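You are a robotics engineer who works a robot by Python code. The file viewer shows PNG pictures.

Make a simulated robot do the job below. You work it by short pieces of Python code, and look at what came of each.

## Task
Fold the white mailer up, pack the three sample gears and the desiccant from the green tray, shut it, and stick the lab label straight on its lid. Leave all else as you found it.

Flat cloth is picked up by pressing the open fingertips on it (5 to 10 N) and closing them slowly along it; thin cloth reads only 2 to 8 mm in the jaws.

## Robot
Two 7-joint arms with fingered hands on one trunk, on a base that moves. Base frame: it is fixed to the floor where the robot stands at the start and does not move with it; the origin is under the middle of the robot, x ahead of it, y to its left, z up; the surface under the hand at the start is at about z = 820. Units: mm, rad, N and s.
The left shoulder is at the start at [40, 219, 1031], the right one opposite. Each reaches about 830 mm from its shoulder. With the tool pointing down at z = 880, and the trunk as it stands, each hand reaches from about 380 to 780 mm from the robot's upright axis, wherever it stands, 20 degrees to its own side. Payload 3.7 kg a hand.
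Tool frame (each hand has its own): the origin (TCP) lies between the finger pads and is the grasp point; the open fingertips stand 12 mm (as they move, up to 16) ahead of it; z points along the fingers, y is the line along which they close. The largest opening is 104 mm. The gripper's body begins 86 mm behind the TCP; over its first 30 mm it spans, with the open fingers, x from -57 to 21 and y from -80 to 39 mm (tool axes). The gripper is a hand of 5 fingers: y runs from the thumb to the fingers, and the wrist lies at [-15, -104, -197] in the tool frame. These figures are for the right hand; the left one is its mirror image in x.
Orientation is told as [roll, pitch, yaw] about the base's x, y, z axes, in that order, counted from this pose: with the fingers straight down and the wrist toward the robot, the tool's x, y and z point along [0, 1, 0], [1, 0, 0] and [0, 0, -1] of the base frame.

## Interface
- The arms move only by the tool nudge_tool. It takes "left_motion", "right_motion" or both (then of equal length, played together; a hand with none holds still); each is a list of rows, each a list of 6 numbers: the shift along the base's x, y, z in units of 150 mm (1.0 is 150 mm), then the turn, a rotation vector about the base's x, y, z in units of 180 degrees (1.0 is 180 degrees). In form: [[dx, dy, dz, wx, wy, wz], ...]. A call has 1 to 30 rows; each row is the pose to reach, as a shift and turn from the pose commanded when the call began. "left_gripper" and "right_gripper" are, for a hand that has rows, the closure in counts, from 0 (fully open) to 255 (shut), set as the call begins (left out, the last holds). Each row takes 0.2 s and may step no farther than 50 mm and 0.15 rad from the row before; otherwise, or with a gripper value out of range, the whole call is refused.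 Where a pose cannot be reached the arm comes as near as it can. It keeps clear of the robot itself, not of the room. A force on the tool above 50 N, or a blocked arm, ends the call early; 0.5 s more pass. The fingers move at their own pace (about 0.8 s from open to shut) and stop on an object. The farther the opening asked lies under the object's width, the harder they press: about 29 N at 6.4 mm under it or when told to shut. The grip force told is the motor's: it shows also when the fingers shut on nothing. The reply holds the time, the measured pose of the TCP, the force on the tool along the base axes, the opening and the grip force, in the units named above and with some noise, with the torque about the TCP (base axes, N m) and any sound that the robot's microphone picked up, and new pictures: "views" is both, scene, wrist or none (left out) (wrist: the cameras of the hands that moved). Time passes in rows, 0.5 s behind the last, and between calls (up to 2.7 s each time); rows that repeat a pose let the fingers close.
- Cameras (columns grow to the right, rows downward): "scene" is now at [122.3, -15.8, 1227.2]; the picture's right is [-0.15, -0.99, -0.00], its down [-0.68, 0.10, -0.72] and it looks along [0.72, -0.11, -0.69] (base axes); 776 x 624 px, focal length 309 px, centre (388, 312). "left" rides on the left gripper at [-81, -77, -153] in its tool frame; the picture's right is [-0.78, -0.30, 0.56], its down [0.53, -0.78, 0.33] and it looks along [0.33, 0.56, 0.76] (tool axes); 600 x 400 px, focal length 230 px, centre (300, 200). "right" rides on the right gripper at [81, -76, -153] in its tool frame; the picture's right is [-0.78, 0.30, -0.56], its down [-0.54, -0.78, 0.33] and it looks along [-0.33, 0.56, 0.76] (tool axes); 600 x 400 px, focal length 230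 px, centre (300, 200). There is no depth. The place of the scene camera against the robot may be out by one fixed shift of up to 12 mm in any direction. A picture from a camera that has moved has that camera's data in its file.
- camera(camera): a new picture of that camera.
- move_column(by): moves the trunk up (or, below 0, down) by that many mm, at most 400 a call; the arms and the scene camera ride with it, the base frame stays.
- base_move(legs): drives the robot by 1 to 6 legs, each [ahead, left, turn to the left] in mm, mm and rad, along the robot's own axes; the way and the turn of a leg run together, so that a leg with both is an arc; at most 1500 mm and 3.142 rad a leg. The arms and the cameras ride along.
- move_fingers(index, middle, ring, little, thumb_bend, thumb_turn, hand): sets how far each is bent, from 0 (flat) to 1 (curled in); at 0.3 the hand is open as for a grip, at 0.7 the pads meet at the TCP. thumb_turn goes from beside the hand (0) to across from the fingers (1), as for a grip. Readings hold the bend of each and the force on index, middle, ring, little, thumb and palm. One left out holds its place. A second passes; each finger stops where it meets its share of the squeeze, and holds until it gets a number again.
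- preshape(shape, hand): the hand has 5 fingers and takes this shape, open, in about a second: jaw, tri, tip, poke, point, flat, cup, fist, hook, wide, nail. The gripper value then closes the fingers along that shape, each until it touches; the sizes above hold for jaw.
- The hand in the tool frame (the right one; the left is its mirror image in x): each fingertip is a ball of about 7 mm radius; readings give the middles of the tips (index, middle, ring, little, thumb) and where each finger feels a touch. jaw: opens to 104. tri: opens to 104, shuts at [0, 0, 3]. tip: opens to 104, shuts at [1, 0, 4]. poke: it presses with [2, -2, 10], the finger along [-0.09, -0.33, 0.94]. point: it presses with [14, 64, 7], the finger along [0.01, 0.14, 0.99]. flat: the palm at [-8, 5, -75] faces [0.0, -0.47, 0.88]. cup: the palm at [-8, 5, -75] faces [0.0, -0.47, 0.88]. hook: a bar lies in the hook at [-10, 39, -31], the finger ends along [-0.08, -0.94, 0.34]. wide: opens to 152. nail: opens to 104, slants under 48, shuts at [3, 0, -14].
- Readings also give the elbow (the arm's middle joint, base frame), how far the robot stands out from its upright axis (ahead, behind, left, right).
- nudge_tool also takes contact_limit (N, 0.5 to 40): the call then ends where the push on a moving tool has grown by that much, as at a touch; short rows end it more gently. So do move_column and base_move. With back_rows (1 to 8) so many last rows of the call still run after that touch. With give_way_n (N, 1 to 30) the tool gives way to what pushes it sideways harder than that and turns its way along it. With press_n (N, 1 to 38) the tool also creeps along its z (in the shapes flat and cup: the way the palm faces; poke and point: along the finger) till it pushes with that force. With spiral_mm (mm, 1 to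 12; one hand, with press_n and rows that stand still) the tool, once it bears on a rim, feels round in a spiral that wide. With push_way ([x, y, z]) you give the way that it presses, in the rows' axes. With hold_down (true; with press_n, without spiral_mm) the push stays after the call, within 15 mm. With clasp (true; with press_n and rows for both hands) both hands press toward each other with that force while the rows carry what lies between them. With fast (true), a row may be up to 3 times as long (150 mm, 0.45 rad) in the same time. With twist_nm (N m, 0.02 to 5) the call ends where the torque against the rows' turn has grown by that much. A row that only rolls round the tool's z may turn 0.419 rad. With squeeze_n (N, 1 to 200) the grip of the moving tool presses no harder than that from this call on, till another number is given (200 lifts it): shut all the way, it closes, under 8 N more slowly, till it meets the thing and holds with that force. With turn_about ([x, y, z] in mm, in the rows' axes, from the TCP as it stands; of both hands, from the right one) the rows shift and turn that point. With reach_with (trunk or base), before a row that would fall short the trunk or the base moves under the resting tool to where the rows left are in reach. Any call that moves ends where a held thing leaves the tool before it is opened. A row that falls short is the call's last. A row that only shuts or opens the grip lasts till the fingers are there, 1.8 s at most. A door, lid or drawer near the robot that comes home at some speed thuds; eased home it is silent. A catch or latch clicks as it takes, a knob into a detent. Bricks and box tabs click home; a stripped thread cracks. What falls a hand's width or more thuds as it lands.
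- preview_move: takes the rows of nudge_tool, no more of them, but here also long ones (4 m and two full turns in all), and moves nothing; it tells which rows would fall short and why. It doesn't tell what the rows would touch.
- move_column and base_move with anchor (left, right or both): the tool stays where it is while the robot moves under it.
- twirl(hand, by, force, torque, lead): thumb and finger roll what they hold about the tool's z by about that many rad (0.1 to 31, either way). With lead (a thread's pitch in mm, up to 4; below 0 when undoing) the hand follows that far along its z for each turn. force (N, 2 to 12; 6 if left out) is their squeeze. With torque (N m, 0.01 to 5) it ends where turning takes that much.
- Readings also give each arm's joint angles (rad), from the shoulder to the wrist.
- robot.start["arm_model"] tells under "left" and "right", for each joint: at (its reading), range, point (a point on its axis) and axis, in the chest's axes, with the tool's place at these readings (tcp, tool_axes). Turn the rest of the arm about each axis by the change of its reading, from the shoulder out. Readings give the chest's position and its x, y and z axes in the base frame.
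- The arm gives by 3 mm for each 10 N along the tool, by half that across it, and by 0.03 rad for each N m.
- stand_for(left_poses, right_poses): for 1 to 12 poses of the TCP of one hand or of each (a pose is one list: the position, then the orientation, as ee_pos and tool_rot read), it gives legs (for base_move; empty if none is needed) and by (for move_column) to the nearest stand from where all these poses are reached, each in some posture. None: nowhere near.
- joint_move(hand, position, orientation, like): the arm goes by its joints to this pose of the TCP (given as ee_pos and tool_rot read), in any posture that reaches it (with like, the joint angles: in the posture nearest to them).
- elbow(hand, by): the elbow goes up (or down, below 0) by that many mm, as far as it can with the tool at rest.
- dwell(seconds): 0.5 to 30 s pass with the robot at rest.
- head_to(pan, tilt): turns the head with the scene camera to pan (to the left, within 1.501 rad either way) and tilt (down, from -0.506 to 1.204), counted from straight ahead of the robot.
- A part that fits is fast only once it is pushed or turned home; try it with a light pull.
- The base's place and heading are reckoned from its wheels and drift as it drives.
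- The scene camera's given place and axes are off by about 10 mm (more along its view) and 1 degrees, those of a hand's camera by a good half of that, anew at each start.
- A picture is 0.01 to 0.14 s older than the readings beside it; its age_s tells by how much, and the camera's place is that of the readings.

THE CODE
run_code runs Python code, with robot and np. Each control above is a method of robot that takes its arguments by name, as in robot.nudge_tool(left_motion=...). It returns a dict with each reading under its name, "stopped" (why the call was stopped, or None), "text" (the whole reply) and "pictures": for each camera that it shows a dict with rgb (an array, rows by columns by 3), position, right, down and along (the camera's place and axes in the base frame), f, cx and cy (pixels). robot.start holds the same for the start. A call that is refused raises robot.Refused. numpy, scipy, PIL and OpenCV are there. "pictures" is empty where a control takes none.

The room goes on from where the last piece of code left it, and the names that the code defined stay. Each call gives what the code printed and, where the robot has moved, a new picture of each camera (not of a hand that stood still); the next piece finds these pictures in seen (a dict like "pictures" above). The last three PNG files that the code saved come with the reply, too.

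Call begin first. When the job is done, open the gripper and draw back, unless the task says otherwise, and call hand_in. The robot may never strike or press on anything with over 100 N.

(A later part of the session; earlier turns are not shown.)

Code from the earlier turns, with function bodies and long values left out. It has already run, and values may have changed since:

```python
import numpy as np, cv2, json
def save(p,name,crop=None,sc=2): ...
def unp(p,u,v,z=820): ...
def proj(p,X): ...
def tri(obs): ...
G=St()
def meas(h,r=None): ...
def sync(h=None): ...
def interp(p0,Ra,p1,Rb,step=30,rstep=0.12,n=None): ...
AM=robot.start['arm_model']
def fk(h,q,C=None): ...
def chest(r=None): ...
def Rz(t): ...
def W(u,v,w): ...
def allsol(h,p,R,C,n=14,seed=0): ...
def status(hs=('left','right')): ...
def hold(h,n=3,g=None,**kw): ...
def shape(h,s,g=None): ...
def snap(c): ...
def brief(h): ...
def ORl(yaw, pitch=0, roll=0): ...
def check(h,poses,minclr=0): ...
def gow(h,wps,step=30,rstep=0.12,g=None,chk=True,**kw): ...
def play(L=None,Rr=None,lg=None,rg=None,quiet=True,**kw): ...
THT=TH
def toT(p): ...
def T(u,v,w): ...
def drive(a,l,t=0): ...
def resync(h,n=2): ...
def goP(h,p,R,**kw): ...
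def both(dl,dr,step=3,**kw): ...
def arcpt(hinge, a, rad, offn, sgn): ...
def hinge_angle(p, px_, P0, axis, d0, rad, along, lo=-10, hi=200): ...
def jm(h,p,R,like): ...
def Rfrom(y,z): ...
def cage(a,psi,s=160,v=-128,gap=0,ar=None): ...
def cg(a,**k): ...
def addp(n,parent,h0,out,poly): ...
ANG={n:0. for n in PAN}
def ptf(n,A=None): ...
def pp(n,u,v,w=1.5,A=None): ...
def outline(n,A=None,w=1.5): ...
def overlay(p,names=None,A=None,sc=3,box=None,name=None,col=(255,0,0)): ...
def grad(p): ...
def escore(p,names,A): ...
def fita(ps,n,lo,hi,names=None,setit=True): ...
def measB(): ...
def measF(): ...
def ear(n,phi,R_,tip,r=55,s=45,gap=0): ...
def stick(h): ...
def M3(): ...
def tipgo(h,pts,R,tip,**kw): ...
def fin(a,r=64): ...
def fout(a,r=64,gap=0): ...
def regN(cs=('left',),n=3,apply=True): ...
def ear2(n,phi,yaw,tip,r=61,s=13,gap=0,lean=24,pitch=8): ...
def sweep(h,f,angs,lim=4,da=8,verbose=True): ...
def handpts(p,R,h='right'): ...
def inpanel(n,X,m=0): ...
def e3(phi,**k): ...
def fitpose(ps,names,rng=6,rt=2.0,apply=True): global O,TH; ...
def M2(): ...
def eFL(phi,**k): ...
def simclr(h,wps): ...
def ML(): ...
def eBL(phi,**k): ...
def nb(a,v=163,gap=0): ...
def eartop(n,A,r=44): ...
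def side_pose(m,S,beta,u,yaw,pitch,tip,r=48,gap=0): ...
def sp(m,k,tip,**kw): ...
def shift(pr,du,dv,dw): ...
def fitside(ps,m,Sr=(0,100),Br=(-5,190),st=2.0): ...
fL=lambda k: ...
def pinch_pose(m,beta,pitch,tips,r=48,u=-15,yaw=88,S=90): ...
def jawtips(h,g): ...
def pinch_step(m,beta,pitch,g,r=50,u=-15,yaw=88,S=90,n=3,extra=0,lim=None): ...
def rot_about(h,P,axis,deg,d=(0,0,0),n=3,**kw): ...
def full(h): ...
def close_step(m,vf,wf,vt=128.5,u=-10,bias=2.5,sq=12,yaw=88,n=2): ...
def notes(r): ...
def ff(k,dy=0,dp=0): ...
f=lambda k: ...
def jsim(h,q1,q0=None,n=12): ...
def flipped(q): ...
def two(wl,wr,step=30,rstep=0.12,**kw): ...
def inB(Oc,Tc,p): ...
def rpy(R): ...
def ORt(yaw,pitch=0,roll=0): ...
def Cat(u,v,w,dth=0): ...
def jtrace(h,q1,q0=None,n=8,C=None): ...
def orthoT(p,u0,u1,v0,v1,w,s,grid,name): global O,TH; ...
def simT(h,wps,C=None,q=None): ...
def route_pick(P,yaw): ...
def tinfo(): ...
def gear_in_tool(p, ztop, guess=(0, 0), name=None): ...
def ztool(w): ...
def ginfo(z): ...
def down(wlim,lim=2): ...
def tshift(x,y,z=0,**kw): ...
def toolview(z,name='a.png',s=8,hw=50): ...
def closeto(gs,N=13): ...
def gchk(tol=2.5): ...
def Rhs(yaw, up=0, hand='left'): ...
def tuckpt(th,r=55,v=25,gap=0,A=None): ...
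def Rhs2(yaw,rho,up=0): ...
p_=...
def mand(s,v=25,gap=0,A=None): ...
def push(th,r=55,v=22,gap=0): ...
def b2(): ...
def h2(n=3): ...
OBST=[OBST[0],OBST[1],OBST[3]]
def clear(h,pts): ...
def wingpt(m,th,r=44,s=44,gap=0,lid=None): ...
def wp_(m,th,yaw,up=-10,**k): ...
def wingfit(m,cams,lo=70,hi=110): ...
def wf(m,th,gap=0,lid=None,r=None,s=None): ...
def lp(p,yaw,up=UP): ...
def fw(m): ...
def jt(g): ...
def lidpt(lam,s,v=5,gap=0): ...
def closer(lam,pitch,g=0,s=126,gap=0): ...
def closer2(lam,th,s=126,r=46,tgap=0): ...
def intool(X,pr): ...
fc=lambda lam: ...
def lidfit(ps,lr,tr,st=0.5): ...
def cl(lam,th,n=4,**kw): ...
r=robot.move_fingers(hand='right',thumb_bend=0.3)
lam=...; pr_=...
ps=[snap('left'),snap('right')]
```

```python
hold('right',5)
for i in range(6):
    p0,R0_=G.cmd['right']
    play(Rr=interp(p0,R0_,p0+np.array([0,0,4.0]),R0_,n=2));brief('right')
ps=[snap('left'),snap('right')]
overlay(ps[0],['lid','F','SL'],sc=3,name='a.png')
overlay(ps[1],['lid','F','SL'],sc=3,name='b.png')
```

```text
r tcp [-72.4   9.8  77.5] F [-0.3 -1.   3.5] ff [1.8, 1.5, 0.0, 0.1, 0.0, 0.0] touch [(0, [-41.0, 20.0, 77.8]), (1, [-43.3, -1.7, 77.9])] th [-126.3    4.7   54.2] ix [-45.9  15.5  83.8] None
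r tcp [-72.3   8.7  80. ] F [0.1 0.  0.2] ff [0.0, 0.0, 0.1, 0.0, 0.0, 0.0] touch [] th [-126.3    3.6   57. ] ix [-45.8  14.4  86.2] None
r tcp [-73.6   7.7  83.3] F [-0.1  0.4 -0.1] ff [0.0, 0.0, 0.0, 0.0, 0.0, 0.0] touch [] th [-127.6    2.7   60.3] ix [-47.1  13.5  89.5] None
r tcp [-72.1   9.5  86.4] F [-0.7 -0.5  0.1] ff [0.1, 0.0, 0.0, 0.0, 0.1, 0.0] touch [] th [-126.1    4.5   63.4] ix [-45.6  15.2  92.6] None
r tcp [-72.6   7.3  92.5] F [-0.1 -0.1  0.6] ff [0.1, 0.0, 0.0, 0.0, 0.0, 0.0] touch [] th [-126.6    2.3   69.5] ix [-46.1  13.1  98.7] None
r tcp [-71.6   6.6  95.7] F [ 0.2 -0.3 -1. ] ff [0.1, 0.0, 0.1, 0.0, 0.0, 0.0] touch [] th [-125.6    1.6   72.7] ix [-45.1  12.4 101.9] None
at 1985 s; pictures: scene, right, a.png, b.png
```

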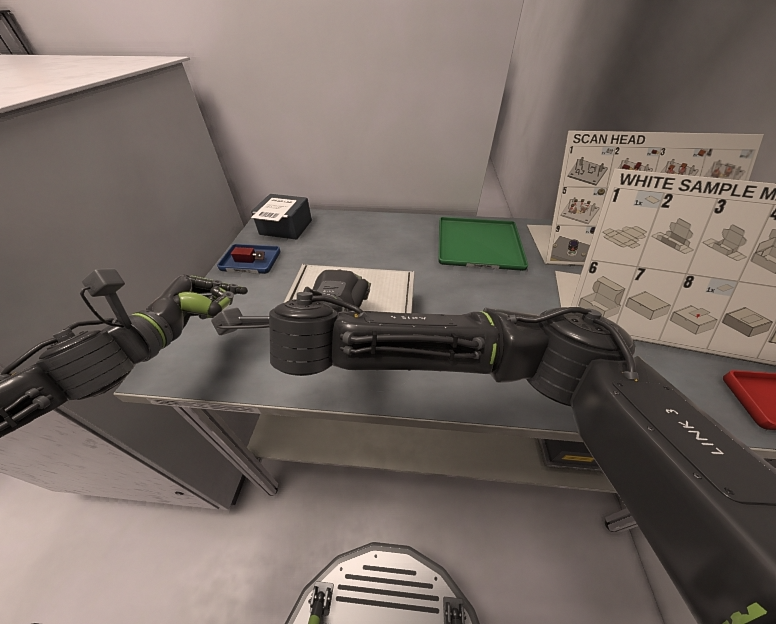

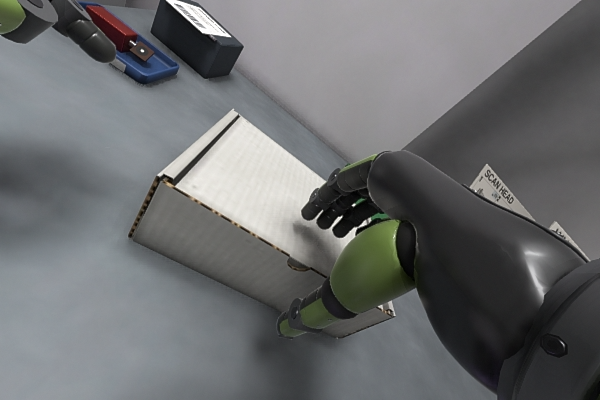

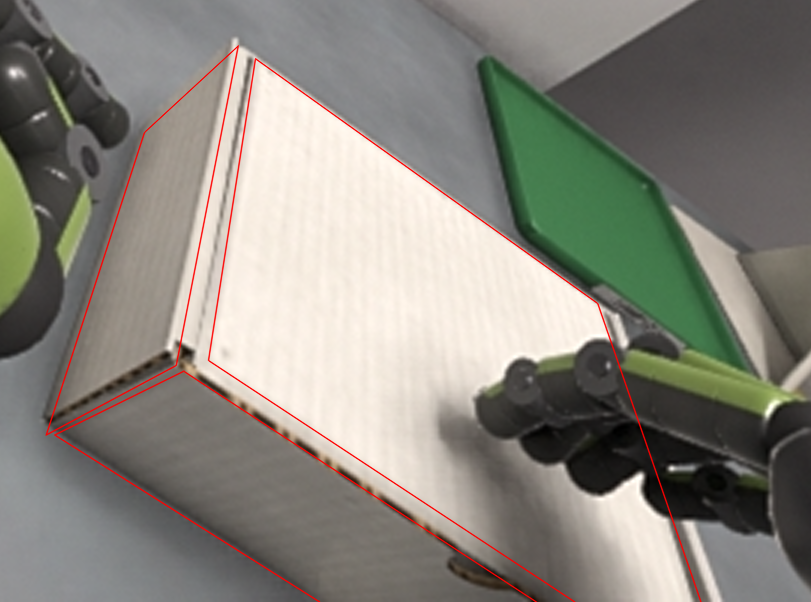

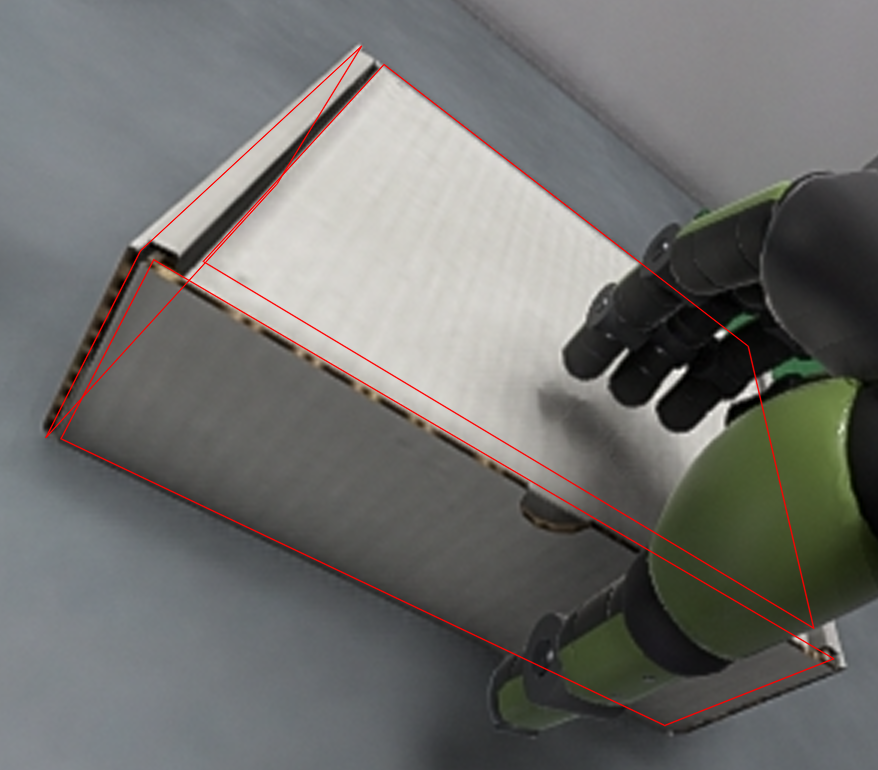

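```python
gow('right',[(W(-80,0,170),ORl(0,-22)),(W(-130,-200,200),ORl(0,-22))]);status()
ps=[snap('left'),snap('scene'),snap('right')]
save(ps[0],'a.png',crop=(190,70,370,190),sc=6)
save(ps[1],'b.png',crop=(200,170,440,370),sc=5)
```

```text
left tcp [-60.6 179.5 120.6] rpy [-67.9  -0.3  39.9] elbow [-510.  411.  209.] wrist [-261.  257.  179.] clr 100 q [-0.1   1.27 -0.19  2.17  0.13 -0.48  2.44]
right tcp [-130.2 -199.3  198.3] rpy [  0.1 -22.    0.1] elbow [-250. -506.  320.] wrist [-300. -217.  342.] clr 263 q [ 1.62  0.66 -1.46  2.46  0.68 -1.8   1.65]
at 1987 s; pictures: scene, right, a.png, b.png
```

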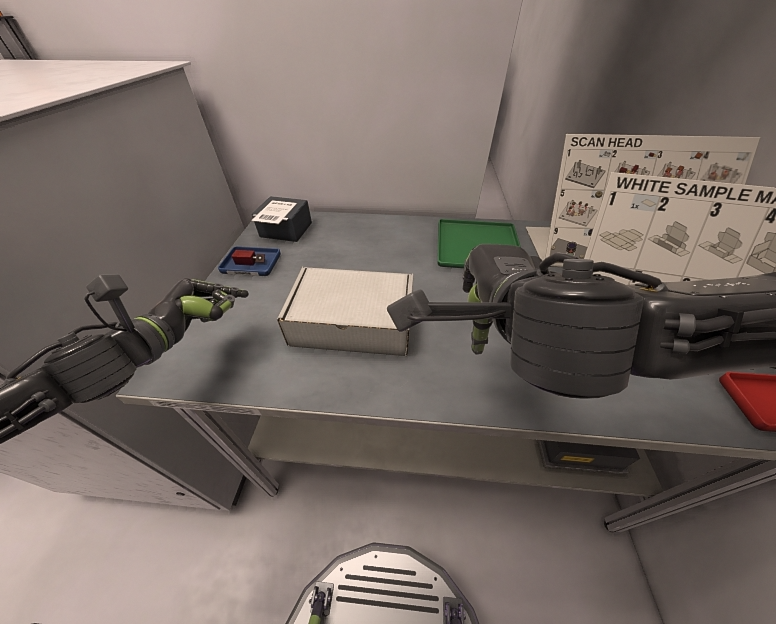

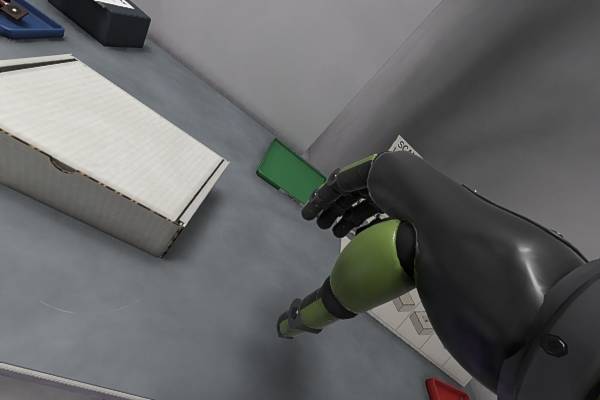

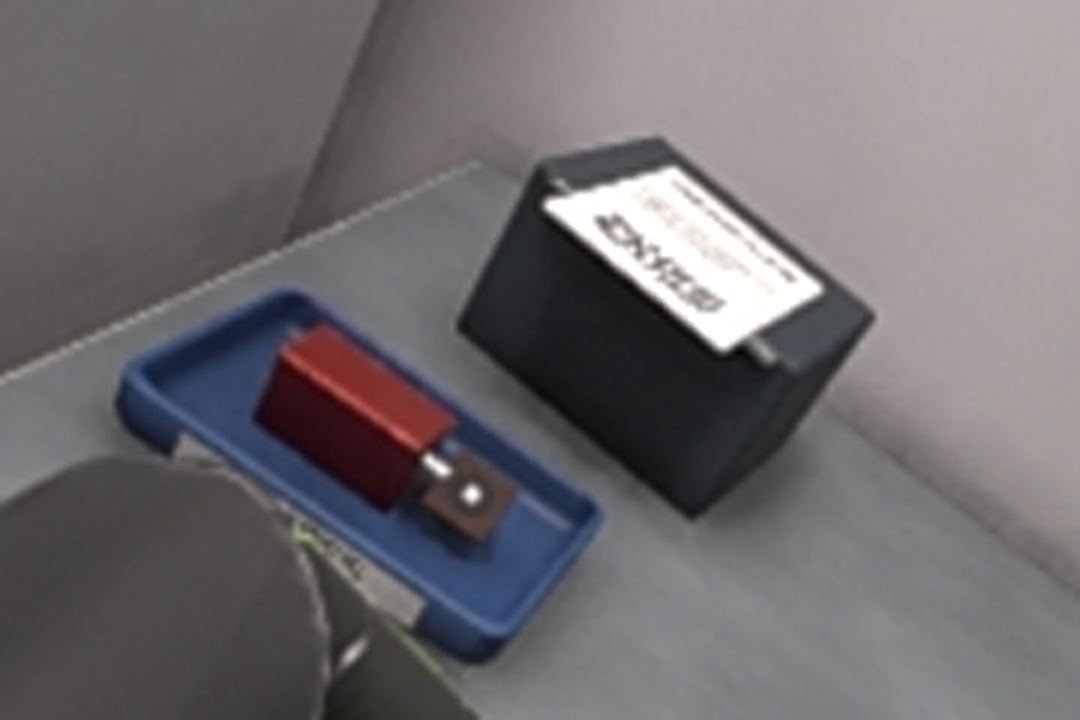

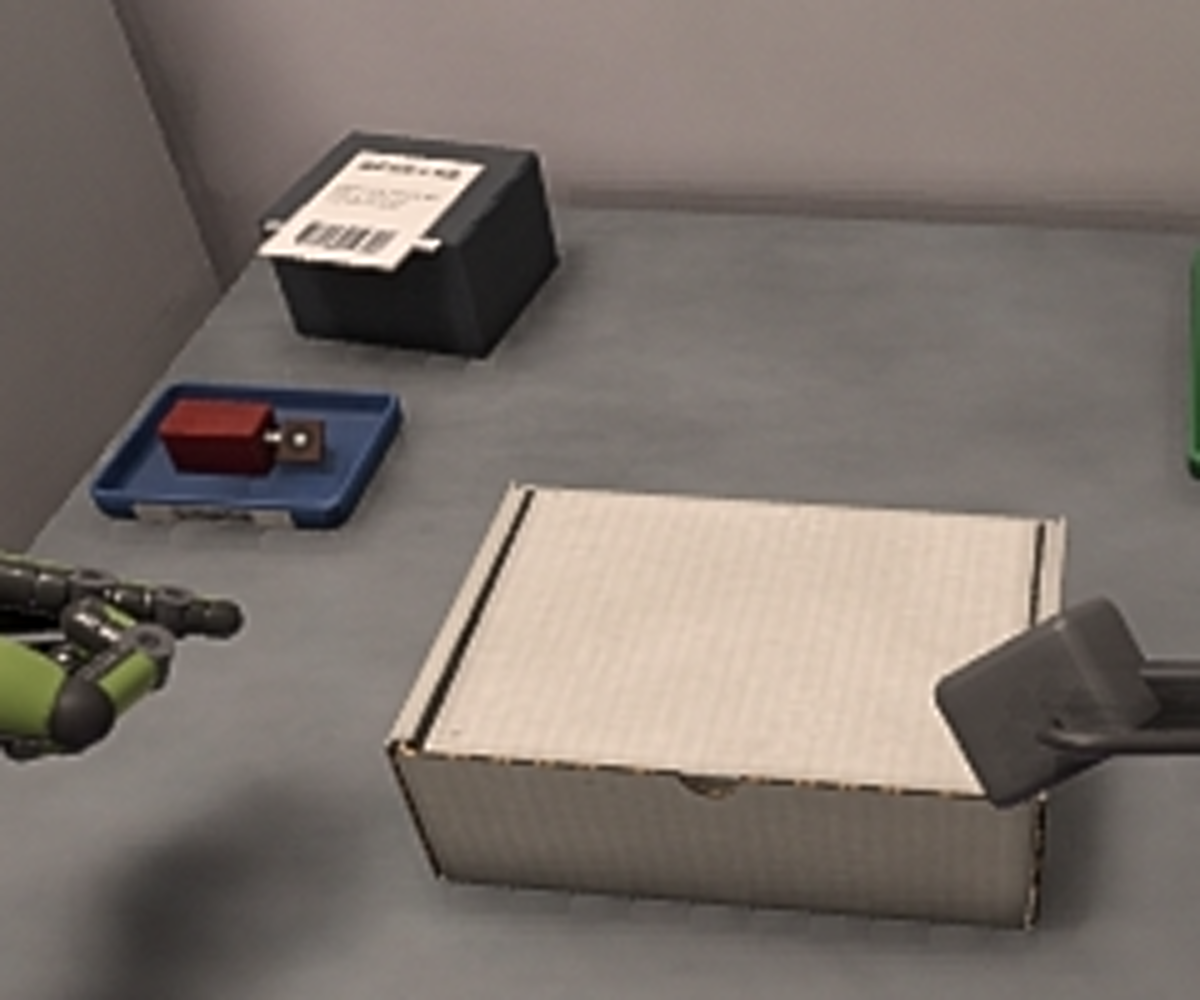

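```python
print(OBST)
Lp=lambda x,y:(190+(x+.5)/6-.5,70+(y+.5)/6-.5)
Sp=lambda x,y:(200+(x+.5)/5-.5,170+(y+.5)/5-.5)
pts={'NL':((541,205),(257,252)),'NR':((723,353),(394,271)),'FL':((673,165),(359,151)),'FR':((824,288),(488,165)),
'dTL':((541,163),(261,217)),'dTR':((795,372),(462,246)),'dBR':((693,518),(484,357)),'dBL':((458,327),(297,335)),'dFR':((876,316),(539,152)),'dFL':((660,138),(354,130))}
for k,(a,b) in pts.items():
    try:
        X=tri([(ps[0],*Lp(*a)),(ps[1],*Sp(*b))]);print(k,toT(X[0] if isinstance(X,tuple) else X).round(1),X[1] if isinstance(X,tuple) else '')
    except Exception as e: print(k,e);break
```

```text
[([-308, 430, -900], [445, 1200, 390]), ([-252, -1000, -60], [445, 392, 0]), ([445, -1000, -900], [900, 1000, 2000])]
NL [232.4 294.3  73.7] [array([-0. ,  0.3]), array([-0.2, -0.2])]
NR [221.2 216.8  73.4] [array([-0.2,  0.7]), array([-0.3, -0.5])]
FL [345.  278.9  75.6] [array([-0. ,  0.5]), array([-0.3, -0.4])]
FR [339.4 202.   73.6] [array([-0.1,  0.7]), array([-0.3, -0.6])]
dTL [274.2 309.9  70.4] [array([-0. ,  0.2]), array([-0.1, -0.2])]
dTR [257.7 193.2  68.9] [array([-0.2,  0.8]), array([-0.3, -0.6])]
dBR [252.  193.5   2.4] [array([-0.1,  0.4]), array([-0.1, -0.3])]
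dBL [265.5 307.6   2.7] [array([-0.1,  0.5]), array([-0.2, -0.4])]
dFR [360.8 178.1  71.3] [array([-0.1,  0.4]), array([-0.2, -0.3])]
dFL [376.3 293.6  72.3] [array([-0. ,  0.2]), array([-0.2, -0.2])]
at 1987 s; pictures: none, as the robot has not moved
```

```python
print(AM['left']['range'])
np.set_printoptions(precision=2,suppress=True)
Pp=T(238,254,73)
for hh,cs in (('left',[(-450,-20,307),(-450,-80,307),(-470,-20,380),(-450,-80,380)]),('right',[(-450,100,307),(-450,60,380)])):
  for c in cs:
    C=Cat(*c)
    for nm,R_ in (('B35',ORt(-7.5,-55)),('A20',ORt(-7.5,-70)@Rz(np.pi))):
        S=allsol(hh,Pp,R_,C,n=10)
        S=sorted(S,key=lambda s:-clear(hh,s[1]))[:3]
        print(hh,c,nm,len(S))
        for q,pts in S: print('    ',q,'clr %.0f'%clear(hh,pts),'el',toT(pts[3]).round(),'wr',toT(pts[5]).round())
```

```text
[[-1.15192, 2.96706], [-0.40143, 2.56563], [-2.56563, 2.56563], [0.03491, 2.51327], [-2.86234, 2.86234], [-2.00713, 2.00713], [-3.00197, 3.00197]]
left (-450, -20, 307) B35 3
     [ 0.48  0.56 -0.39  1.43 -0.18 -0.16  0.83] clr 9 el [-265.  359.   74.] wr [ 20. 298. 101.]
     [ 0.46  0.5  -0.3   1.43  0.16 -0.16  0.41] clr 3 el [-267.  344.   63.] wr [ 20. 298. 101.]
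     [ 0.43  0.14  0.16  1.43  0.94 -0.41 -0.83] clr -30 el [-260.  244.   31.] wr [ 20. 298. 100.]
left (-450, -20, 307) A20 3
     [ 0.86  0.44 -0.43  1.32 -2.56  1.43  0.15] clr 42 el [-177.  326.  132.] wr [ 88. 259. 239.]
     [ 1.16  0.71 -1.11  1.32  0.99 -1.14 -2.7 ] clr -23 el [-173.  391.  216.] wr [ 88. 259. 239.]
     [ 1.46  0.76 -1.62  1.32  1.22 -0.93 -2.57] clr -33 el [-166.  401.  280.] wr [ 88. 259. 239.]
left (-450, -80, 307) B35 3
     [ 0.5   0.67 -0.39  1.34  0.2  -0.05  0.56] clr 34 el [-271.  329.   94.] wr [ 20. 298. 101.]
     [ 0.5   0.67 -0.39  1.34  0.25 -0.05  0.5 ] clr 33 el [-271.  329.   93.] wr [ 20. 298. 101.]
     [ 0.51  0.09  0.43  1.34  1.1  -0.62 -1.15] clr -20 el [-239.  174.   42.] wr [ 20. 298. 100.]
left (-450, -80, 307) A20 2
     [ 0.85  0.51 -0.34  1.26 -2.5   1.4   0.02] clr 75 el [-186.  287.  137.] wr [ 88. 259. 239.]
     [ 1.38  0.84 -1.49  1.26  1.27 -0.93 -2.77] clr 7 el [-186.  361.  267.] wr [ 88. 259. 239.]
left (-470, -20, 380) B35 3
     [ 0.49  0.36 -0.25  1.11 -0.43  0.1   0.87] clr 49 el [-272.  306.  126.] wr [ 20. 298. 101.]
     [ 0.51  0.41 -0.34  1.11  0.21  0.09  0.3 ] clr 49 el [-271.  319.  133.] wr [ 20. 298. 101.]
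     [ 0.56  0.51 -0.56  1.11  1.15  0.17 -0.45] clr 23 el [-265.  345.  151.] wr [ 20. 298. 101.]
left (-470, -20, 380) A20 3
     [ 0.89  0.47 -0.67  1.11 -2.45  1.14  0.19] clr 36 el [-195.  332.  212.] wr [ 88. 259. 239.]
     [ 1.05  0.59 -1.05  1.11  0.91 -1.01 -2.81] clr 8 el [-187.  360.  252.] wr [ 88. 259. 239.]
     [ 1.09  0.61 -1.14  1.11  0.97 -0.97 -2.77] clr 4 el [-185.  364.  263.] wr [ 88. 259. 239.]
left (-450, -80, 380) B35 3
     [ 0.49  0.61 -0.47  1.13 -2.62 -0.17 -2.93] clr 49 el [-268.  312.  155.] wr [ 20. 298. 101.]
     [ 0.45  0.52 -0.28  1.13 -0.27  0.16  0.85] clr 49 el [-271.  290.  138.] wr [ 20. 298. 101.]
     [ 0.48  0.58 -0.4   1.13  0.27  0.16  0.41] clr 49 el [-269.  305.  149.] wr [ 20. 298. 101.]
left (-450, -80, 380) A20 3
     [ 0.75  0.46 -0.3   1.17 -2.56  1.25 -0.05] clr 96 el [-200.  272.  182.] wr [ 88. 259. 239.]
     [ 0.98  0.72 -0.97  1.17  0.98 -1.   -2.91] clr 34 el [-196.  334.  250.] wr [ 88. 259. 239.]
     [ 1.42  0.78 -1.8   1.17  1.36 -0.67 -2.73] clr 20 el [-174.  348.  339.] wr [ 88. 259. 239.]
right (-450, 100, 307) B35 0
right (-450, 100, 307) A20 0
right (-450, 60, 380) B35 0
right (-450, 60, 380) A20 0
at 1987 s; pictures: none, as the robot has not moved
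```

```python
RB=ORt(-7.5,-57)
C1=Cat(-596,-121,377)
p,R=meas('left')
q0=np.array(G.r['left_joint angles'])
wps=[(T(-40,170,210),R),(T(20,200,210),ORt(-15,-57,-35)),(T(40,220,200),RB)]
q=simT('left',wps,C1,q0)
C2=Cat(-455,-121,377)
p_,R_,pts=fk('left',q,C2);print(toT(p_),clear('left',pts),toT(pts[3]))
q=simT('left',[(T(190,260,120),RB),(T(200,259,75),RB),(T(240,254,73),RB),(T(200,259,110),RB),(T(170,230,200),RB)],C2,q)
p_,R_,pts=fk('right',np.array(G.r['right_joint angles']),C2);print(toT(p_),clear('right',pts),toT(pts[3]))
print(toT(chest()[0]),np.degrees(THT),G.r['robot x, y, heading'])
```

```text
err 0 clr 74 hand-lid 160 arm-lid 230 q=[ 0.35  1.22 -0.51  1.99  0.38 -0.48  2.21] elbow=[-497.  392.  272.] wrist=[-240.  250.  270.]
 err 0 clr 9 hand-lid 178 arm-lid 222 q=[ 0.69  0.94 -0.64  1.13 -0.21  0.79  1.64] elbow=[-417.  347.  235.] wrist=[-126.  369.  206.]
 err 0 clr 20 hand-lid 160 arm-lid 183 q=[ 0.39  0.9  -0.39  1.66 -0.35 -0.2   1.29] elbow=[-461.  341.  195.] wrist=[-178.  264.  220.]
Traceback (most recent call last):
  File "code218", line 8, in <module>
    p_,R_,pts=fk('left',q,C2);print(toT(p_),clear('left',pts),toT(pts[3]))
    ^^^^^^^^^
ValueError: too many values to unpack (expected 3)
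at 1987 s; pictures: none, as the robot has not moved
```

```python
Rm_=interp(p,R,p,RB,n=2)[0][1]
wps=[(T(-50,140,210),R),(T(0,150,210),Rm_),(T(50,170,200),RB)]
q=simT('left',wps,C1,q0)
for cu in (-550,-500,-455):
    C2=Cat(cu,-121,377);p_,R_,pts=fk('left',q,C2)[:3];print(toT(p_),clear('left',pts),toT(pts[3]))
q=simT('left',[(T(190,260,120),RB),(T(200,259,75),RB),(T(240,254,73),RB),(T(200,259,110),RB),(T(170,200,200),RB)],C2,q)
p_,R_,pts=fk('right',np.array(G.r['right_joint angles']),C2)[:3];print(toT(p_),clear('right',pts),toT(pts[3]))
print(toT(chest()[0]),np.degrees(THT),G.r['robot x, y, heading'])
```

```text
err 0 clr 89 hand-lid 147 arm-lid 220 q=[ 0.34  1.16 -0.5   2.07  0.31 -0.59  2.25] elbow=[-492.  385.  256.] wrist=[-250.  220.  270.]
 err 0 clr 83 hand-lid 155 arm-lid 184 q=[ 0.52  1.05 -0.66  1.93 -0.06 -0.58  1.85] elbow=[-456.  366.  238.] wrist=[-212.  205.  257.]
 err 0 clr 81 hand-lid 139 arm-lid 146 q=[ 0.57  0.92 -0.69  1.7  -0.59 -0.38  1.6 ] elbow=[-433.  341.  214.] wrist=[-168.  214.  220.]
[ 96. 170. 200.] 56.46976079991619 [-386.65  341.4   213.94]
[146. 170. 200.] 31.114621976800336 [-336.65  341.4   213.94]
[191. 170. 200.] 26.5982661714487 [-291.65  341.4   213.94]
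 err 0 clr 30 hand-lid 120 arm-lid 139 q=[ 0.29  0.61 -0.07  1.37 -1.03  0.18  1.64] elbow=[-321.  277.  132.] wrist=[-28. 304. 140.]
 err 0 clr 43 hand-lid 112 arm-lid 134 q=[ 0.33  0.43  0.09  1.19 -1.03  0.36  1.41] elbow=[-302.  230.  111.] wrist=[-18. 303.  95.]
 err 0 clr 41 hand-lid 109 arm-lid 113 q=[ 0.49  0.36  0.11  0.97 -1.03  0.43  1.3 ] elbow=[-257.  212.  126.] wrist=[ 22. 298.  93.]
 err 0 clr 59 hand-lid 114 arm-lid 133 q=[ 0.32  0.54 -0.02  1.3  -1.07  0.25  1.61] elbow=[-309.  259.  125.] wrist=[-18. 303. 130.]
 err 0 clr 3 hand-lid 121 arm-lid 155 q=[ 0.52  1.04 -0.7   1.74 -0.73 -0.37  1.83] elbow=[-315.  365.  237.] wrist=[-48. 244. 220.]
[ -30.93 -217.35  270.58] 242.49680115214102 [-156.02 -520.08  393.52]
[-595.96 -119.58  305.3 ] -4.879324376664327 [-136.4, -354.7, -0.089]
at 1987 s; pictures: none, as the robot has not moved
```

```python
h='left'
r=robot.move_column(by=70);G.r=r;notes(r);sync();print(toT(chest()[0]))
p,R=meas('left')
gow('left',[(T(-50,140,210),R),(T(0,150,210),Rm_),(T(50,170,200),RB)]);status()
shape('left','tri',170)
print(toT(G.r['left_elbow']),toT(chest()[0]))
```

```text
[-596.53 -117.62  373.3 ]
left tcp [ 89.7 186.6 199.3] rpy [ -0.1 -57.   -7.1] elbow [-400.  351.  207.] wrist [-131.  228.  218.] clr 83 q [ 0.55  0.9  -0.66  1.7  -0.56 -0.37  1.55]
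right tcp [-129.  -198.9  268.5] rpy [  0.1 -22.    0.1] elbow [-248. -503.  395.] wrist [-300. -216.  412.] clr 332 q [ 1.62  0.66 -1.45  2.46  0.68 -1.81  1.64]
left tri 170 w 35.7 tips [[-7.7, 24.2, 3.6], [8.8, 24.1, 3.8], [25.1, -6.3, -54.5], [35.9, -8.4, -61.0], [-0.5, -24.7, 2.8]] bend [0.57, 0.57, 0.95, 0.96, 0.56, 1.0]
[-436.39  339.05  209.7 ] [-595.09 -119.21  375.6 ]
at 1995 s; pictures: scene, right, left
```

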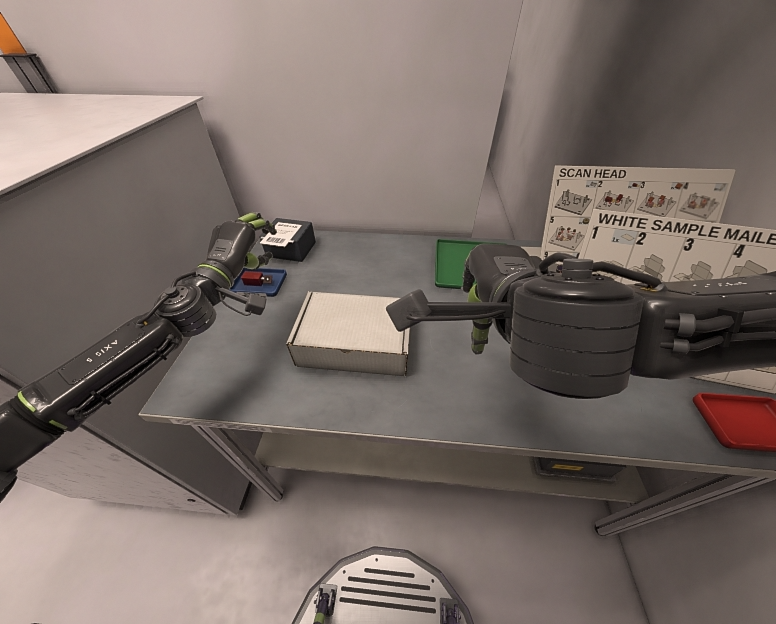

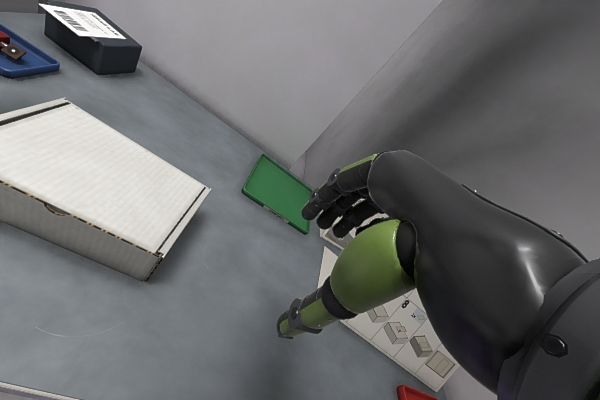

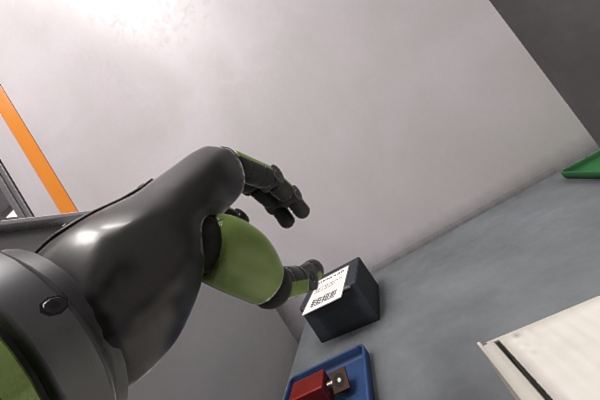

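```python
r=robot.elbow(hand='left',by=-45);G.r=r;notes(r);print(toT(r['left_elbow']));status(('left',))
if toT(r['left_elbow'])[1]<335: drive(135,0,0)
status();print(toT(G.r['left_elbow']),toT(meas('left')[0]))
```

```text
[-439.15  310.21  171.4 ]
left tcp [ 89.7 186.4 199.2] rpy [ -0.3 -57.   -6.8] elbow [-403.  322.  171.] wrist [-132.  230.  221.] clr 102 q [ 0.43  0.77 -0.42  1.7  -0.24 -0.3   1.07]
chest [-459.02 -118.93  374.5 ] [-1.8, -370.7, -0.091] None
left tcp [223.7 184.9 198.6] rpy [ -0.3 -57.   -6.9] elbow [-270.  327.  171.] wrist [  5. 228. 219.] clr 54 q [ 0.43  0.77 -0.42  1.71 -0.24 -0.31  1.07]
right tcp [   5.9 -200.8  269.5] rpy [  0.1 -21.9  -0. ] elbow [-115. -505.  394.] wrist [-164. -214.  412.] clr 245 q [ 1.62  0.66 -1.45  2.46  0.68 -1.81  1.64]
[-305.91  314.26  170.6 ] [185.94 165.36 198.6 ]
at 1998 s; pictures: scene, right, left
```

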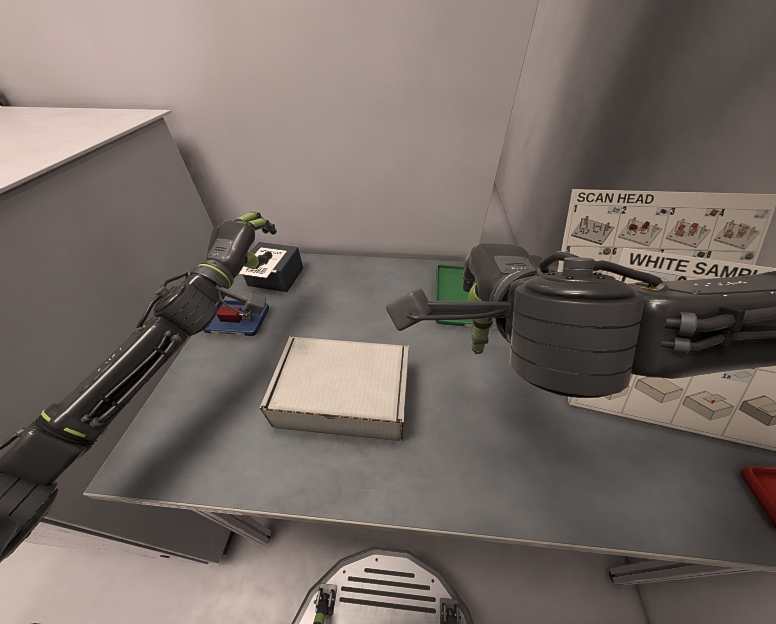

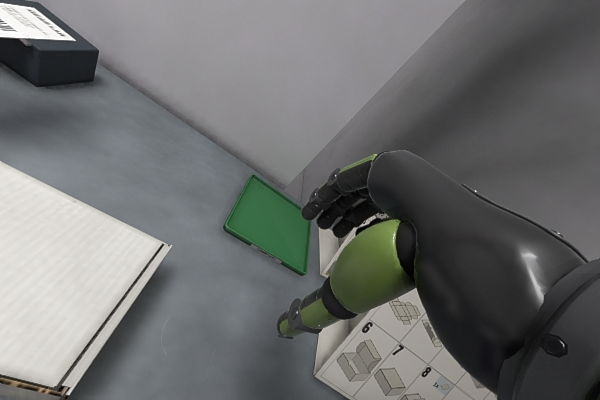

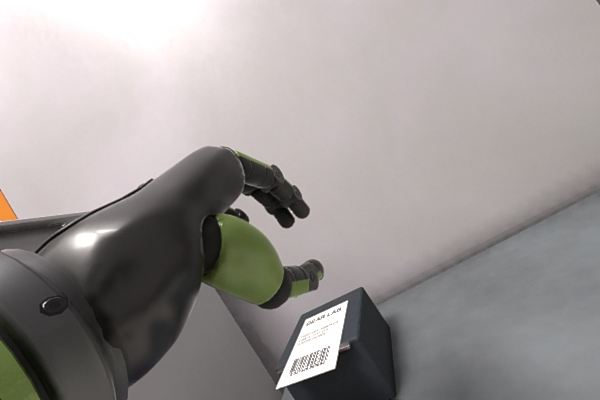

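```python
V=[snap('left')];S1=snap('scene')
gow('left',[(T(190,245,135),RB)]);V.append(snap('left'));print(toT(G.r['left_elbow']))
gow('left',[(T(188,260,95),RB)]);V.append(snap('left'));print(toT(G.r['left_elbow']));status(('left',))
def labc(p,pts,pad=25):
    uv=proj(p,np.array([T(*x) for x in pts]));b=[int(max(0,uv[:,0].min()-pad)),int(max(0,uv[:,1].min()-pad)),int(min(600,uv[:,0].max()+pad)),int(min(400,uv[:,1].max()+pad))];return b
LC=[(232,294,73),(221,217,73),(339,202,73),(345,279,73)]
BX=[labc(p,LC) for p in V];print(BX)
for p,b,n in zip(V,BX,'abc'):save(p,n+'.png',crop=b,sc=7)
```

```text
[-323.65  302.21  154.4 ]
[-324.51  288.79  138.3 ]
left tcp [222.6 280.1  95.9] rpy [ -0.4 -56.9  -6.5] elbow [-288.  302.  138.] wrist [  4. 321. 118.] clr 66 q [ 0.3   0.65 -0.18  1.3  -0.32  0.17  1.  ]
[[251, 275, 373, 400], [275, 210, 395, 332], [269, 179, 390, 291]]
at 2001 s; pictures: scene, left, a.png, b.png, c.png
```

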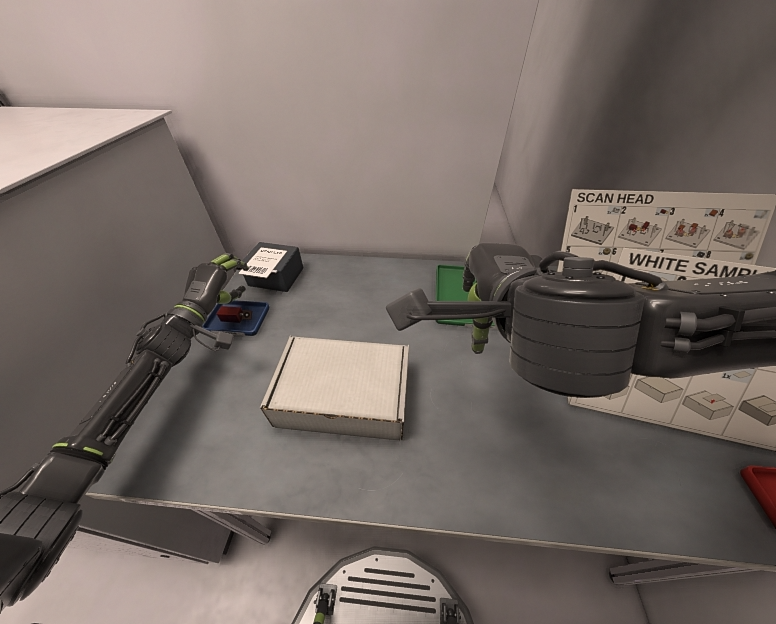

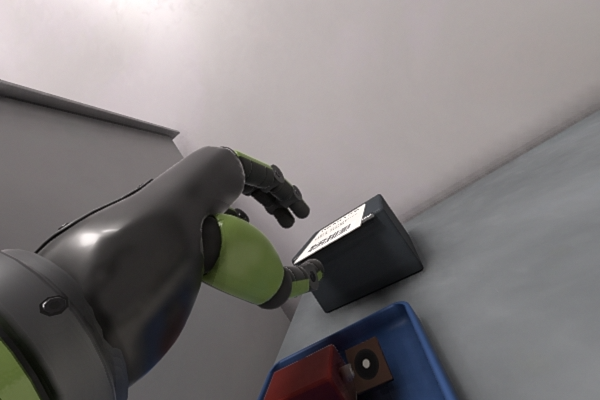

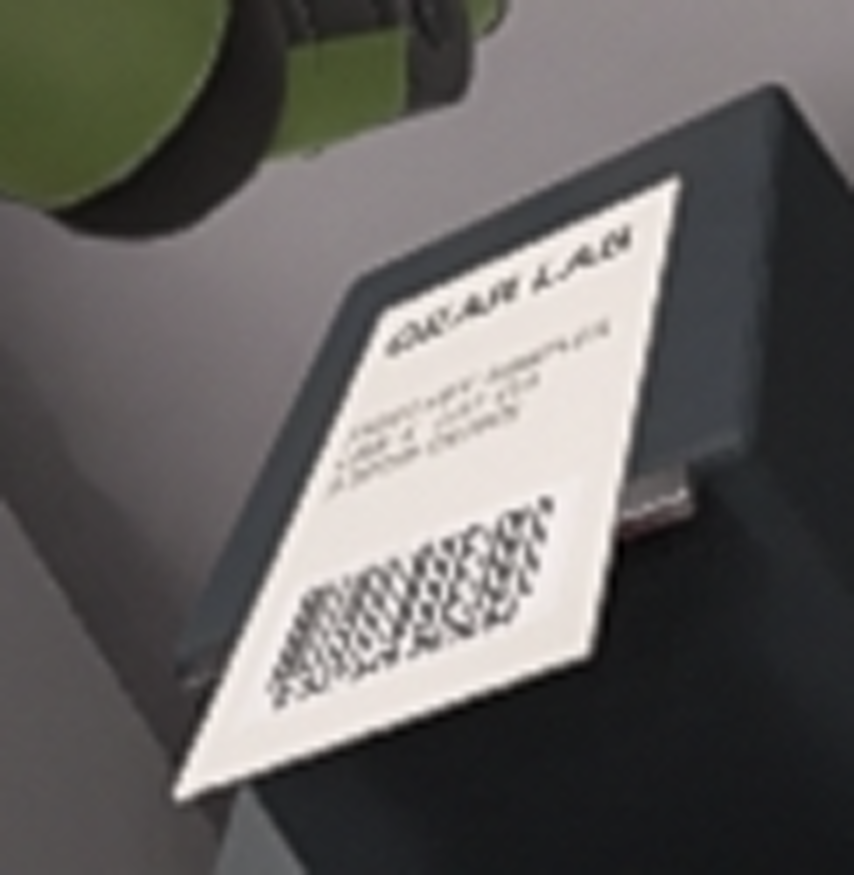

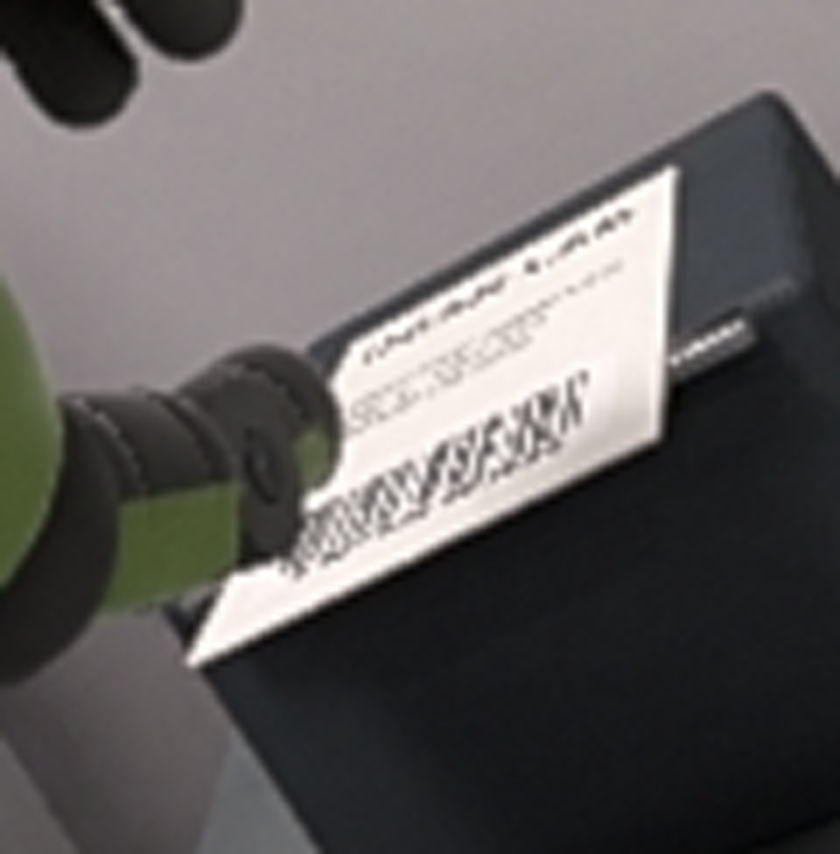

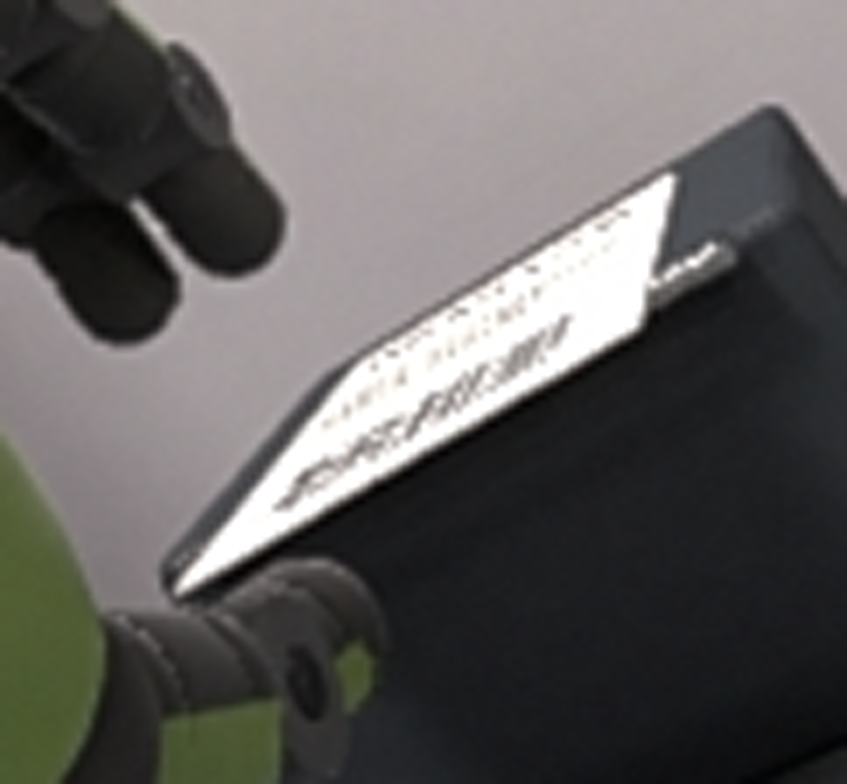

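```python
def px(i,x,y):return (V[i],BX[i][0]+(x+.5)/7-.5,BX[i][1]+(y+.5)/7-.5)
obs={'NL':[(0,172,802),(1,184,668),(2,171,600)],'NR':[(0,592,655),(1,662,438),(2,643,326)],'FR':[(0,682,175),(1,678,165),(2,677,171)],'FL':[(0,382,310),(1,353,338),(2,358,360)],
'barR':[(0,692,500),(1,752,330),(2,730,252)],'dFR':[(0,777,84),(1,772,90),(2,777,103)],'dTR':[(0,748,450),(1,800,285),(2,785,210)]}
LQ={}
for k,o in obs.items():
    X,e=tri([px(*a) for a in o]);LQ[k]=toT(X);print(k,LQ[k].round(1),[x.tolist() for x in e])
for a,b in(('NL','NR'),('FL','FR'),('NR','FR'),('NL','FL')):
    d=LQ[b]-LQ[a];print(a,b,np.linalg.norm(d).round(1),np.degrees(np.arctan2(d[1],d[0])).round(1))
print(toT(V[2]['position']))
# plane-constrained
for k in('NL','NR','FR','FL'):print(k,[toT(unp(*px(*a),820+73)).round(1) for a in obs[k][:2]])
save(S1,'a.png',crop=(230,230,320,300),sc=9)
```

```text
NL [230.9 293.   75.4] [[0.1, -0.1], [-0.7, 0.4], [0.6, -0.3]]
NR [219.1 215.8  75.9] [[0.4, 0.2], [-0.8, -0.1], [0.3, -0.1]]
FR [334.2 200.2  75.9] [[0.2, 0.0], [-0.8, 0.2], [0.5, -0.3]]
FL [342.6 275.6  77.3] [[0.4, 0.0], [-0.6, 0.3], [0.2, -0.3]]
barR [243.1 201.1  73.6] [[0.3, 0.1], [-1.3, 0.2], [1.0, -0.3]]
dFR [352.8 176.8  74.7] [[0.4, 0.1], [-0.6, 0.1], [0.1, -0.2]]
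dTR [248.6 191.8  73.5] [[-0.2, -0.1], [-0.6, 0.2], [0.8, -0.2]]
NL NR 78.1 -98.7
FL FR 75.9 -96.4
NR FR 116.2 -7.7
NL FL 113.1 -8.9
[ 13.67 203.73 115.07]
NL [array([234.4, 296.2,  73. ]), array([237.5, 295.5,  73. ])]
NR [array([223.8, 218.4,  73. ]), array([225.5, 216.2,  73. ])]
FR [array([341.3, 202.5,  73. ]), array([345.1, 199.6,  73. ])]
FL [array([353.6, 281.6,  73. ]), array([361.1, 279.5,  73. ])]
at 2001 s; pictures: a.png
```

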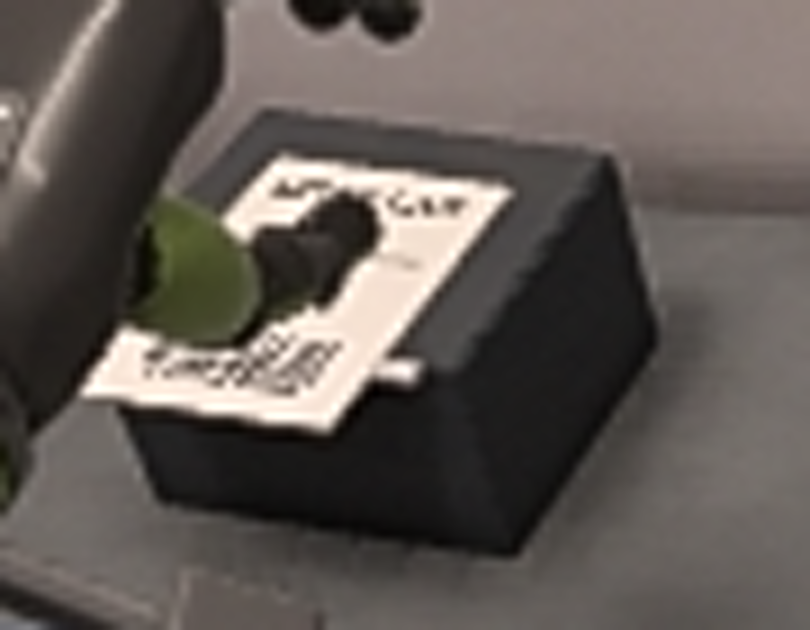

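```python
ya=-8.1;RB=ORt(ya,-57);dl=np.array([np.cos(np.radians(ya)),np.sin(np.radians(ya)),0]);E0=np.array([225,254.4,0])
def LT(d,w,s=0):return T(*(E0+dl*d+np.array([-dl[1],dl[0],0])*s+[0,0,w]))
gow('left',[(LT(-25,78),RB)],g=185,contact_limit=4);tinfo()
gow('left',[(LT(0,78),RB)],step=8,contact_limit=2.5);tinfo()
p1=snap('left');save(p1,'a.png',crop=(240,150,400,300),sc=6)
gow('left',[(LT(13,78),RB)],step=5,contact_limit=2.5);tinfo()
p2=snap('left');save(p2,'b.png',crop=(240,150,400,300),sc=6)
p3=snap('scene');save(p3,'c.png',crop=(180,220,320,360),sc=6)
print(toT(meas('left')[0]+np.array(G.r['left_fingertips'])@meas('left')[1].T),toT(G.r['left_elbow']))
```

```text
tcp [200.6 257.5  79.3] F [-0.13 -0.81  0.6 ] ff [0.1, 0.0, 0.0, 0.0, 0.1, 0.1] w 26.7 grip 0.1 touch [] None
tcp [224.3 255.7  79.7] F [-0.54 -0.75  0.1 ] ff [0.0, 0.0, 0.0, 0.0, 0.1, 0.2] w 26.7 grip 0.0 touch [] None
tcp [237.5 253.1  81.7] F [ 0.12 -0.19  0.  ] ff [0.1, 0.0, 0.0, 0.1, 0.0, 0.0] w 26.7 grip 0.0 touch [] None
[[251.   242.81  96.95]
 [253.4  259.24  96.71]
 [190.96 285.59 106.65]
 [187.08 296.03 108.94]
 [227.49 253.41  61.9 ]] [-272.73  261.79  149.5 ]
at 2005 s; pictures: scene, left, a.png, b.png, c.png
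```

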